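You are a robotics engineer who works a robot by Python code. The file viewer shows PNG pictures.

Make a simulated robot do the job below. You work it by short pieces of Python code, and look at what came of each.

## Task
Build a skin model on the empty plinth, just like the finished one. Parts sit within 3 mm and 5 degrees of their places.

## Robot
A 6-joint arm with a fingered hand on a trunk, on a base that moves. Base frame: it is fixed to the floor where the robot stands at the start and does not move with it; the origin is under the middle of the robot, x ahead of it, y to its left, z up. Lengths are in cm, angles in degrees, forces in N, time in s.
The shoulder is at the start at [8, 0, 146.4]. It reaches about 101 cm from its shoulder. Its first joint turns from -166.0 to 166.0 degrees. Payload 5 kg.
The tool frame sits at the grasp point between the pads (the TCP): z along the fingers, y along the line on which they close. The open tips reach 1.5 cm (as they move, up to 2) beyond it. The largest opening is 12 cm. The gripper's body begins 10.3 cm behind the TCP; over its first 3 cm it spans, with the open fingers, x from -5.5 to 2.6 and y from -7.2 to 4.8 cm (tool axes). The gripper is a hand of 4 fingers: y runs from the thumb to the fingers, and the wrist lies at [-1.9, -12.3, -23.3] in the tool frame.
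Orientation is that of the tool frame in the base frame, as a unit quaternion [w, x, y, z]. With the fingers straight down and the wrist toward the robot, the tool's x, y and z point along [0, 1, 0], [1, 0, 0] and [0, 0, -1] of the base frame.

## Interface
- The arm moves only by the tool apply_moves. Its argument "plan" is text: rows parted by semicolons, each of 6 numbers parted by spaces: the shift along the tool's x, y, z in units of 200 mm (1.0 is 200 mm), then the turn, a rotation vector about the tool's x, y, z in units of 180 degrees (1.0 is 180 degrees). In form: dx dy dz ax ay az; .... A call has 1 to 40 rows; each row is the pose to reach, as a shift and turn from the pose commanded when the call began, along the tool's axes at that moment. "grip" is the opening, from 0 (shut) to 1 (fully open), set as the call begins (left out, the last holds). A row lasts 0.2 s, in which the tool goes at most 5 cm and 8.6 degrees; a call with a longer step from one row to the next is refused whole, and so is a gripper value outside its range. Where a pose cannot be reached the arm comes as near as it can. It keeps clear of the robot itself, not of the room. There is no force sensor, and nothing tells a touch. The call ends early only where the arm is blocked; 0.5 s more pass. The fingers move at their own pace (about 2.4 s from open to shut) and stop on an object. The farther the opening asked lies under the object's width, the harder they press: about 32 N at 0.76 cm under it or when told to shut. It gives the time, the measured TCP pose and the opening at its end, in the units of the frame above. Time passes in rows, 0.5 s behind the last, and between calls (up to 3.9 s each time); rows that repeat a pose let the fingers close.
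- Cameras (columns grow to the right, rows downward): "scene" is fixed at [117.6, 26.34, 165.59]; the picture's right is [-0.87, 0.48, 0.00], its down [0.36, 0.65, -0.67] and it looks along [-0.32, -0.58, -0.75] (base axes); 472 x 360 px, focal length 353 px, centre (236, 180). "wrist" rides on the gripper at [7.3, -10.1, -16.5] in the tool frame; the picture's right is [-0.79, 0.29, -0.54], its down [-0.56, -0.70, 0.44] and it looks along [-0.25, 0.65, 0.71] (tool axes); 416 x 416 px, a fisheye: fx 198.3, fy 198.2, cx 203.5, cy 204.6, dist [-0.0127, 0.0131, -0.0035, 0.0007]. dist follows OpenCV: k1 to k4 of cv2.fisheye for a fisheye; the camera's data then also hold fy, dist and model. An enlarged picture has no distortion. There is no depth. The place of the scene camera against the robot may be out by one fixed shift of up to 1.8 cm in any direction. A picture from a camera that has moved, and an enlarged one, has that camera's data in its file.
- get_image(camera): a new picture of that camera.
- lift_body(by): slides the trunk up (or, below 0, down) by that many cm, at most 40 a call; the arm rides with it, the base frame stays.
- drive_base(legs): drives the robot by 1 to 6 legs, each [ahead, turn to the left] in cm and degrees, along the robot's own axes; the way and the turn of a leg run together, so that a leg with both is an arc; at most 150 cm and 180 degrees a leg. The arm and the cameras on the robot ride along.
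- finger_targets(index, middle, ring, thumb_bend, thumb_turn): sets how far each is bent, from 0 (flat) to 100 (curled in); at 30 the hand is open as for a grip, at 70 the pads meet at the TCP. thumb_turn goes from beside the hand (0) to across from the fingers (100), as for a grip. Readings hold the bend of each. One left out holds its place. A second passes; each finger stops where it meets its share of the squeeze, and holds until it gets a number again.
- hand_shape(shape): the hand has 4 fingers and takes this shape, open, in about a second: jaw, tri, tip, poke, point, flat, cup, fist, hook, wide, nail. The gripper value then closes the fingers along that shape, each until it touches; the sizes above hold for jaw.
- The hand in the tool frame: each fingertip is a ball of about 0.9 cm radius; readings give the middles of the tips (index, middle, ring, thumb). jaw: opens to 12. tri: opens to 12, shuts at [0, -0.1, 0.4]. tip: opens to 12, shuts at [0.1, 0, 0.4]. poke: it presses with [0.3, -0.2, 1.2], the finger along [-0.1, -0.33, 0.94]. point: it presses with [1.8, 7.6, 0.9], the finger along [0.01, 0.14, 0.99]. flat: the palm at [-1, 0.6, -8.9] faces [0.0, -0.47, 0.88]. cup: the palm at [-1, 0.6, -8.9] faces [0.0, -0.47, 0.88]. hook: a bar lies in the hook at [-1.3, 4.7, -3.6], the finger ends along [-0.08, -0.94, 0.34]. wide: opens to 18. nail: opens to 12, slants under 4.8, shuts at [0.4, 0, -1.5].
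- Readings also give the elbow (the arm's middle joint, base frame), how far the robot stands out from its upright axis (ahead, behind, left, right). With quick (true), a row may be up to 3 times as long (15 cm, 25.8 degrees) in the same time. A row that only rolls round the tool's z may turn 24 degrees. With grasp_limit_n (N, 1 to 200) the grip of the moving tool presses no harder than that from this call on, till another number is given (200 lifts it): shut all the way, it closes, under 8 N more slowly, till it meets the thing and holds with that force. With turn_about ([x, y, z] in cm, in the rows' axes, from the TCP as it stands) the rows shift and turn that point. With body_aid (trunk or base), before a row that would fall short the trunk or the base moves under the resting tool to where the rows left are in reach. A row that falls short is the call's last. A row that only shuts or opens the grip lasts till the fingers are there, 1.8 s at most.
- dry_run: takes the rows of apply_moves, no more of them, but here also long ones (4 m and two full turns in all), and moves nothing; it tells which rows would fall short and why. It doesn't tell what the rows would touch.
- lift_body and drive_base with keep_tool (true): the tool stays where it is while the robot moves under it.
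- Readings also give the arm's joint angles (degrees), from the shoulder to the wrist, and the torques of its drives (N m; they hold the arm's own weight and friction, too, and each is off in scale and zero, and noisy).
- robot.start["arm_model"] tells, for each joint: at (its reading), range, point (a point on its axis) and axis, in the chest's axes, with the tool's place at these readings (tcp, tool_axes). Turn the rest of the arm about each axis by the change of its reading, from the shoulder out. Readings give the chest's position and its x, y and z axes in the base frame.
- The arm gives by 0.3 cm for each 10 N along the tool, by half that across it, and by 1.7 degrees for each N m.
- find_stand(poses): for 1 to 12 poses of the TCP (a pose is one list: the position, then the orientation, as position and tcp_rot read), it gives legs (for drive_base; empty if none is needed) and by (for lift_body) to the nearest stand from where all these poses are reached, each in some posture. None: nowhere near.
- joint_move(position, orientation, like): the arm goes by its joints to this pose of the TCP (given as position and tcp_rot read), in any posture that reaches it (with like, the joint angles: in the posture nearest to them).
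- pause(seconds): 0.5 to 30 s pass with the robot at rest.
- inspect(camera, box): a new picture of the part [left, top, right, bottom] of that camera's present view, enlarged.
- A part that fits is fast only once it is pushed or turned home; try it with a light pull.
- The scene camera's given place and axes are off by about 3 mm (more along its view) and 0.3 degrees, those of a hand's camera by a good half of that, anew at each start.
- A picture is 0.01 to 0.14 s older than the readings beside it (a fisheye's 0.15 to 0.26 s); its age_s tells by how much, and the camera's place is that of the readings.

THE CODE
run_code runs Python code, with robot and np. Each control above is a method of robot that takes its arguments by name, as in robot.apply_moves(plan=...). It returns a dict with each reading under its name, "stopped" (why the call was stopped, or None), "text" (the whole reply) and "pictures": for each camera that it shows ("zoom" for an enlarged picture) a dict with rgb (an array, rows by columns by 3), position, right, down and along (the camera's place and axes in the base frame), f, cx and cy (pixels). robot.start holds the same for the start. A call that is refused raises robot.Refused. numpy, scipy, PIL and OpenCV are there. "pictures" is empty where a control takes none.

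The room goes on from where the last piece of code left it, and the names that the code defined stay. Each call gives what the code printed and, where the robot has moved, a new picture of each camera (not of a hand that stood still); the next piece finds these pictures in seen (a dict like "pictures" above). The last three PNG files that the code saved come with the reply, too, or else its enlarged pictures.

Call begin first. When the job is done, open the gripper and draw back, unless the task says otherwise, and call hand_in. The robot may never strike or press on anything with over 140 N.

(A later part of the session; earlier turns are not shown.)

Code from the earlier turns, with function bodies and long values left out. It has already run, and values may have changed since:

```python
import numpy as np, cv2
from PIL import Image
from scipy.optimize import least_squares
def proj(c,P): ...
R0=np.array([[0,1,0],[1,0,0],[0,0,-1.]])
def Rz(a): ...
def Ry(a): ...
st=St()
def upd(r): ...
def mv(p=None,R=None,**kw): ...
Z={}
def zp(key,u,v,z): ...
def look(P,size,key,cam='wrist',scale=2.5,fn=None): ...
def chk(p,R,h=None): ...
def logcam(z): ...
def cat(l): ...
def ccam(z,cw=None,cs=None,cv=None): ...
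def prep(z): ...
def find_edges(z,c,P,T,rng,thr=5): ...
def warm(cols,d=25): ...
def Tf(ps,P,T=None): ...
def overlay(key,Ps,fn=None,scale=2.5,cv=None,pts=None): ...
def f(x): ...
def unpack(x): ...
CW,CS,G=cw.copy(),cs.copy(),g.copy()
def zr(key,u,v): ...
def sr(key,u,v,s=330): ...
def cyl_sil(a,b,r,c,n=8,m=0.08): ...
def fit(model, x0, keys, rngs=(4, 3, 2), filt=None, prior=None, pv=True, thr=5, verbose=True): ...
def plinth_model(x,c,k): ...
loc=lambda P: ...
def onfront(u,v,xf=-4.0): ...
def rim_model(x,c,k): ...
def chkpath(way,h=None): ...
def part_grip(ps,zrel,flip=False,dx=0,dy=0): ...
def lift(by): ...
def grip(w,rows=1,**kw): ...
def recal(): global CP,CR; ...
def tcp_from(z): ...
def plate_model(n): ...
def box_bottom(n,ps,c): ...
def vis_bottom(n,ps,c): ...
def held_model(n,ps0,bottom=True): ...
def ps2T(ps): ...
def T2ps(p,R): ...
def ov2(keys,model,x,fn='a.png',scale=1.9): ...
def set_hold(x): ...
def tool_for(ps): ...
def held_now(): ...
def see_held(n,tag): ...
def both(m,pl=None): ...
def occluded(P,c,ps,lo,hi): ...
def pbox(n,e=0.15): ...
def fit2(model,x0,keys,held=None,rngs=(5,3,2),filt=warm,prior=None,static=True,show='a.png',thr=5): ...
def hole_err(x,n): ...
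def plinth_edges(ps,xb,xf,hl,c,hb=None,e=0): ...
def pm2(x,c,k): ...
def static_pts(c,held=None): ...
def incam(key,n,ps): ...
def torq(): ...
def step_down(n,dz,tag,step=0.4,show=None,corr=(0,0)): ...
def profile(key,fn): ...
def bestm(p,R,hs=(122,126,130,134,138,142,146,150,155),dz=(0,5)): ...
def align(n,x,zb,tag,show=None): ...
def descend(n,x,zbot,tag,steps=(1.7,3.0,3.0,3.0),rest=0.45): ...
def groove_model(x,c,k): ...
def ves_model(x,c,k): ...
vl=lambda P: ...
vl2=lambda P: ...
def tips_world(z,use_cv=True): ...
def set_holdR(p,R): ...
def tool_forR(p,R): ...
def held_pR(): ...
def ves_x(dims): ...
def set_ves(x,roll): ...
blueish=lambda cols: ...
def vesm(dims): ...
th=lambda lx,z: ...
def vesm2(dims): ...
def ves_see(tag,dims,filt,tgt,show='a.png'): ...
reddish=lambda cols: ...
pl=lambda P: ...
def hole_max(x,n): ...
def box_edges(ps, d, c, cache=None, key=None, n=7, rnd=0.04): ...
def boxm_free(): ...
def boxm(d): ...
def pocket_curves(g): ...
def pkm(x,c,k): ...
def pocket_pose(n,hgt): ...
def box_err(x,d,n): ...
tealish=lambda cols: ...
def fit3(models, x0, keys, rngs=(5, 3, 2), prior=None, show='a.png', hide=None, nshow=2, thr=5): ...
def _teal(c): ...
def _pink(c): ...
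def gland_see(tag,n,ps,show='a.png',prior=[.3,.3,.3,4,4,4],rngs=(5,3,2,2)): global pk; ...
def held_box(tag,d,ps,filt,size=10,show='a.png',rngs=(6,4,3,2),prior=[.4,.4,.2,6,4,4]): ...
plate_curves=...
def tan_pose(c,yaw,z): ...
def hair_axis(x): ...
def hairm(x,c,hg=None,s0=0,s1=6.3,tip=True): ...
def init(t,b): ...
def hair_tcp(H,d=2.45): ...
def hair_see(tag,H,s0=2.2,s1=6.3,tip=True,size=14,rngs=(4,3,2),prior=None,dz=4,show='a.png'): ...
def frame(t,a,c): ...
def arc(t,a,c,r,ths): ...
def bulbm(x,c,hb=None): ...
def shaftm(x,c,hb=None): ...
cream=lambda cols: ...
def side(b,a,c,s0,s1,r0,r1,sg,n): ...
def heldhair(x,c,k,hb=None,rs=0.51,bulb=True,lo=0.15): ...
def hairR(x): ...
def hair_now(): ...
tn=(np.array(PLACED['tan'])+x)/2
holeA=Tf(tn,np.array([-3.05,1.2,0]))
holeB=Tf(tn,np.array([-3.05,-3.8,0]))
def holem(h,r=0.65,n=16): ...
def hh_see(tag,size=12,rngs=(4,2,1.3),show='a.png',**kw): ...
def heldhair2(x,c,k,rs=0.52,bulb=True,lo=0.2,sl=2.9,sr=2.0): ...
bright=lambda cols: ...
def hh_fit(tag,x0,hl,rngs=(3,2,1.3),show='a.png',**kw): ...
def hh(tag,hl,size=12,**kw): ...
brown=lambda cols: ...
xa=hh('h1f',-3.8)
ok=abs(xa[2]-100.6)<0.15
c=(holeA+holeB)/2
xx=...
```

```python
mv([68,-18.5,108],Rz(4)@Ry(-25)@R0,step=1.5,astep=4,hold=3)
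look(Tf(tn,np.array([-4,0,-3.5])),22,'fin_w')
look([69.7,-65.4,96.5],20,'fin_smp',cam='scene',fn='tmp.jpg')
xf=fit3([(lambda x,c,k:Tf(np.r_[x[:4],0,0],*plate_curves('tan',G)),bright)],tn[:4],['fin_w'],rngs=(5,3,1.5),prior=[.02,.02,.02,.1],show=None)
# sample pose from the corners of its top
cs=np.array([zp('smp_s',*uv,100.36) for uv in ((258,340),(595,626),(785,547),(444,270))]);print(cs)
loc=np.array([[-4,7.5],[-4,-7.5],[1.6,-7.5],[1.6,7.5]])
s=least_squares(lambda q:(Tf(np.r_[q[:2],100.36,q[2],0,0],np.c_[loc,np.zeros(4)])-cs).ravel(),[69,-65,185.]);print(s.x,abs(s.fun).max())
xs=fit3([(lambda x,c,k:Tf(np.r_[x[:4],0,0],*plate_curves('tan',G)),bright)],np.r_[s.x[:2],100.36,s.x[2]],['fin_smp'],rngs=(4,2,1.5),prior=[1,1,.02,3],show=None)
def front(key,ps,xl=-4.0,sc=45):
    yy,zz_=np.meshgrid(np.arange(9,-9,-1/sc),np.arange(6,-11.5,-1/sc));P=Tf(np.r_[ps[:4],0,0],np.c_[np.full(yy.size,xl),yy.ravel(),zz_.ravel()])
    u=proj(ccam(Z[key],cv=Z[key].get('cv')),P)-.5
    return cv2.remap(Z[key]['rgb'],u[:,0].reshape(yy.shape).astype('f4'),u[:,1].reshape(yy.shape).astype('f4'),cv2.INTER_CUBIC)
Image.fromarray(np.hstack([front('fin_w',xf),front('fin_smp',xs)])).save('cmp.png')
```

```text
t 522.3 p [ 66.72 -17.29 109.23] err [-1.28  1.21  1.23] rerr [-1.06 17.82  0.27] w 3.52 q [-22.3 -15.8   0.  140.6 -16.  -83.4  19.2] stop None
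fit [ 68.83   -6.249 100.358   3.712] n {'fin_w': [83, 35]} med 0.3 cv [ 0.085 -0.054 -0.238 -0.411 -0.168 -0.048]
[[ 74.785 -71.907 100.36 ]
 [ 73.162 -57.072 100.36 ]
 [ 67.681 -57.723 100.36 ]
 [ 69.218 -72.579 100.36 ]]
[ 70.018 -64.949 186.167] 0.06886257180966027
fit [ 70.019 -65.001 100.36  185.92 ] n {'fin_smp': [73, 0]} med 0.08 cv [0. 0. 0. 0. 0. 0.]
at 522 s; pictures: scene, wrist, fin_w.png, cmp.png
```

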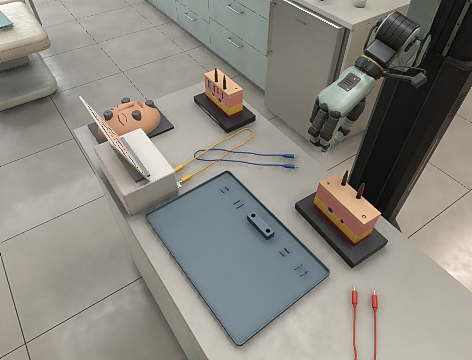

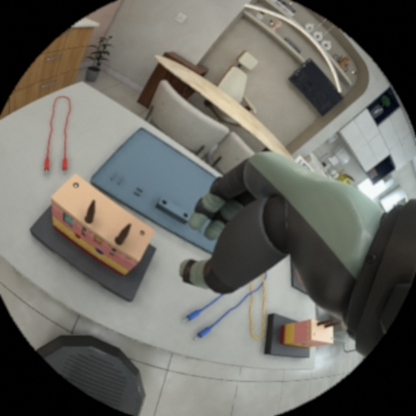

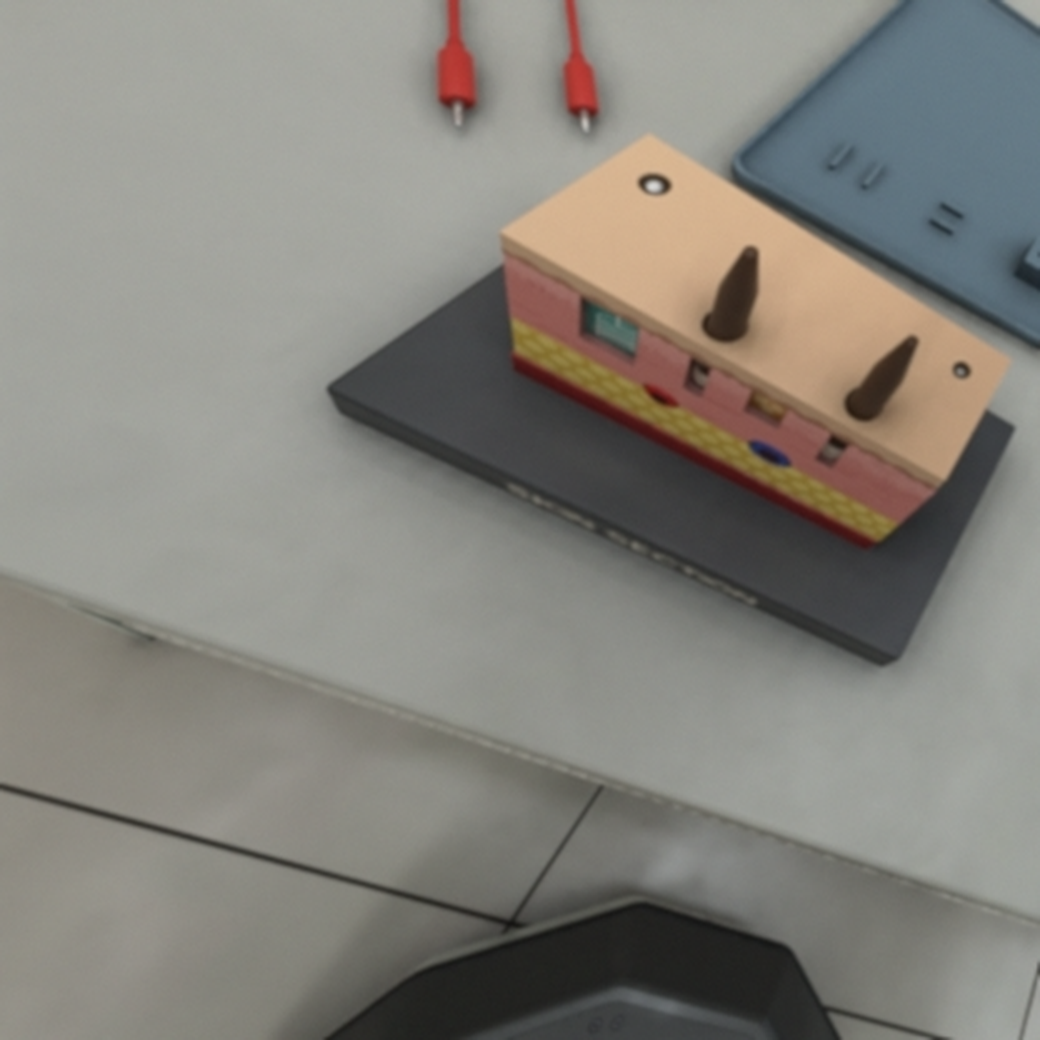

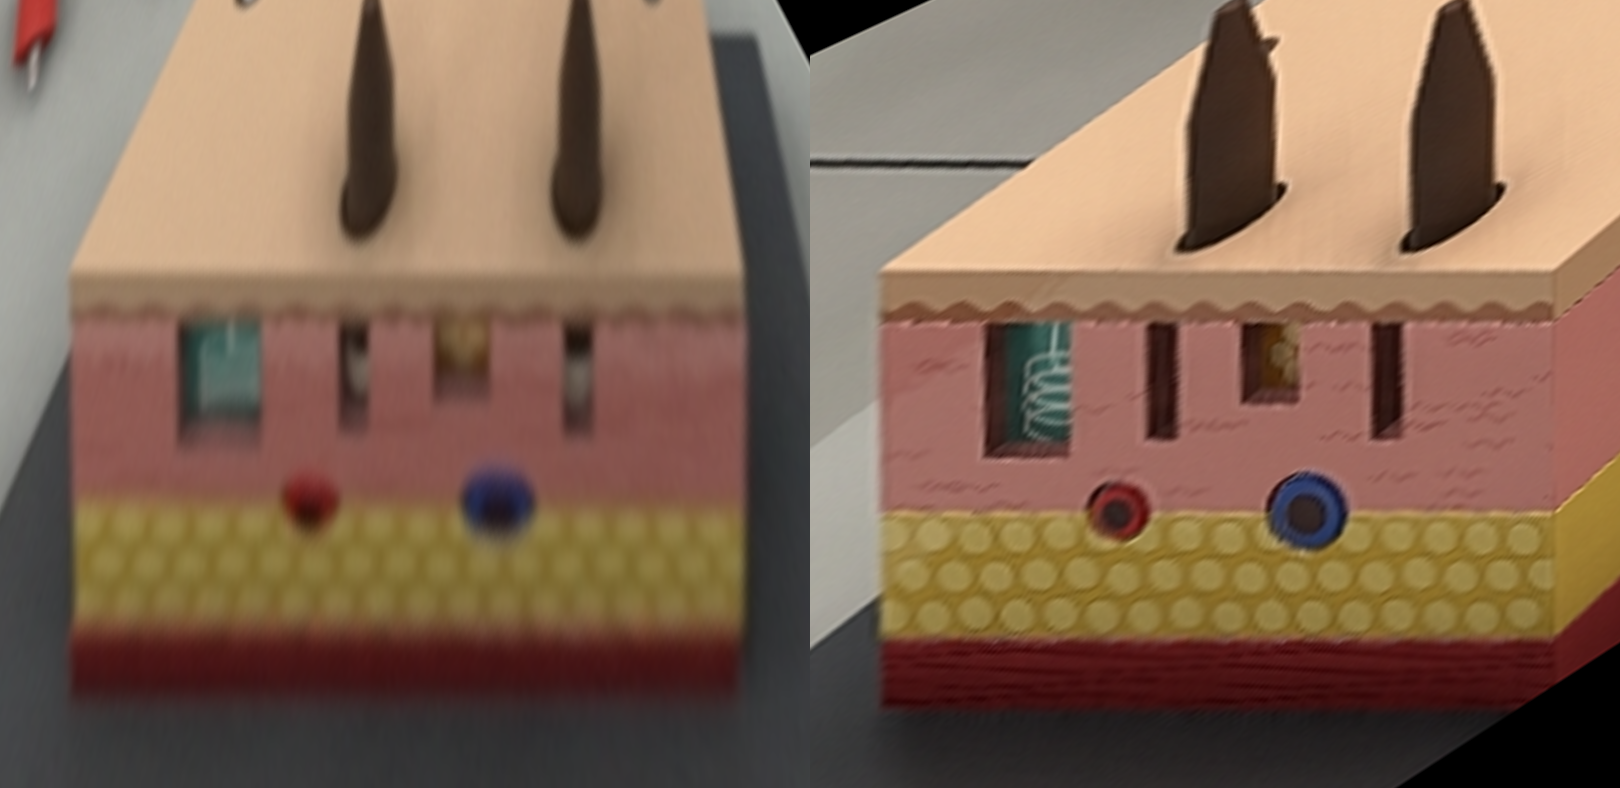

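```python
print(st.r['text'][:500])
st.cp,st.cR=st.p.copy(),st.R.copy()
print(chk(np.array([76,-27,116.]),Rz(4)@R0))
mv([72,-21,113],Rz(4)@R0,step=1.5,astep=3)
mv([77,-28,117],Rz(4)@R0,step=2,hold=2)
grip(12,rows=3,grasp_limit_n=200)
r=robot.pause(seconds=2);upd(r)
look(Tf(tn,np.array([-1.2,0,-3])),26,'end_s',cam='scene')
```

```text
time: 522.3
position: [66.72, -17.29, 109.23]
tcp_rot: [0.041, 0.679, 0.731, 0.047]
width: 3.52
shape: tri
bend: [58.0, 59.0, 95.0, 58.0, 100.0]
fingertips: [[1.22, 2.52, 0.53], [-1.05, 2.64, 0.37], [-3.37, -0.89, -6.69], [0.08, -2.73, 0.35]]
joint angles: [-22.3, -15.8, 0.0, 140.6, -16.0, -83.4, 19.2]
joint torques: [1.45, 4.23, -2.54, 11.17, -0.26, 2.02, 0.31]
elbow: [25.26, -34.43, 114.63]
out of reach, approached as far as the arm can: row 3 (row 3: the arm would meet the robot's body; short
(array([   3.,    6.,    0.,  136.,    1., -105.,   -1.]), np.float64(0.0), np.float64(9.8))
t 523.7 p [ 72.02 -21.23 113.  ] err [ 0.02 -0.23  0.  ] rerr [ 0.25 -0.23 -0.11] w 3.52 q [  -8.5   -1.3    0.   138.3   -5.9 -100.1    6.9] stop None
t 525.3 p [ 76.79 -28.2  117.1 ] err [-0.21 -0.2   0.1 ] rerr [ 0.1  -0.4  -0.11] w 3.52 q [   5.3    8.3    0.   135.5    2.6 -106.5   -2.3] stop None
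w 11.45 tips [[1.16, 6.64, 0.4], [-1.08, 6.83, 0.45], [-3.37, -0.89, -6.69], [0.11, -7.03, 0.22]] bend [30.0, 30.0, 95.0, 33.0, 98.0]
at 530 s; pictures: scene, wrist, end_s.png
```

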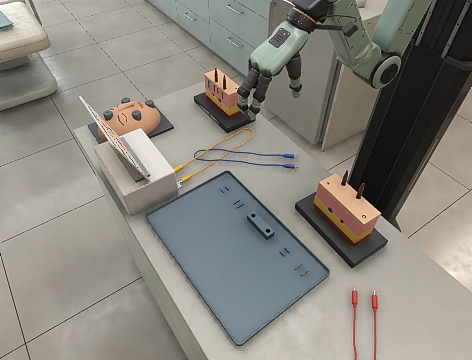

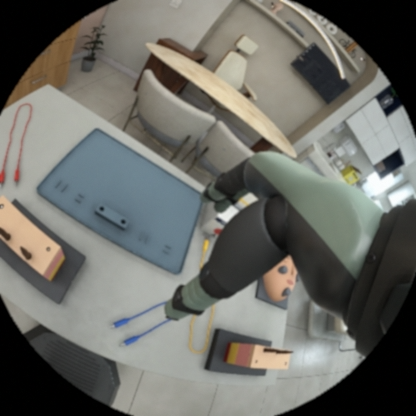

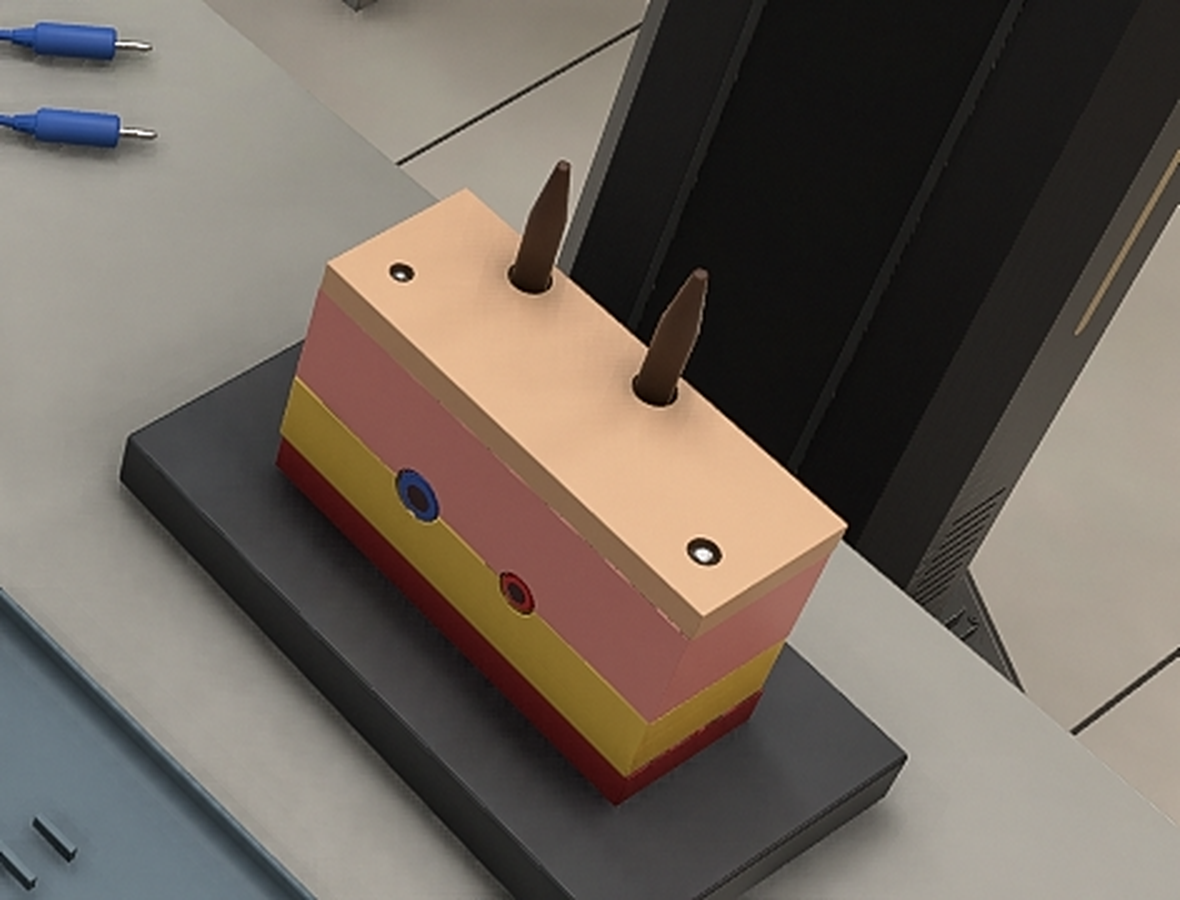

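Request:
hand_in()

```text
Handed in.
```

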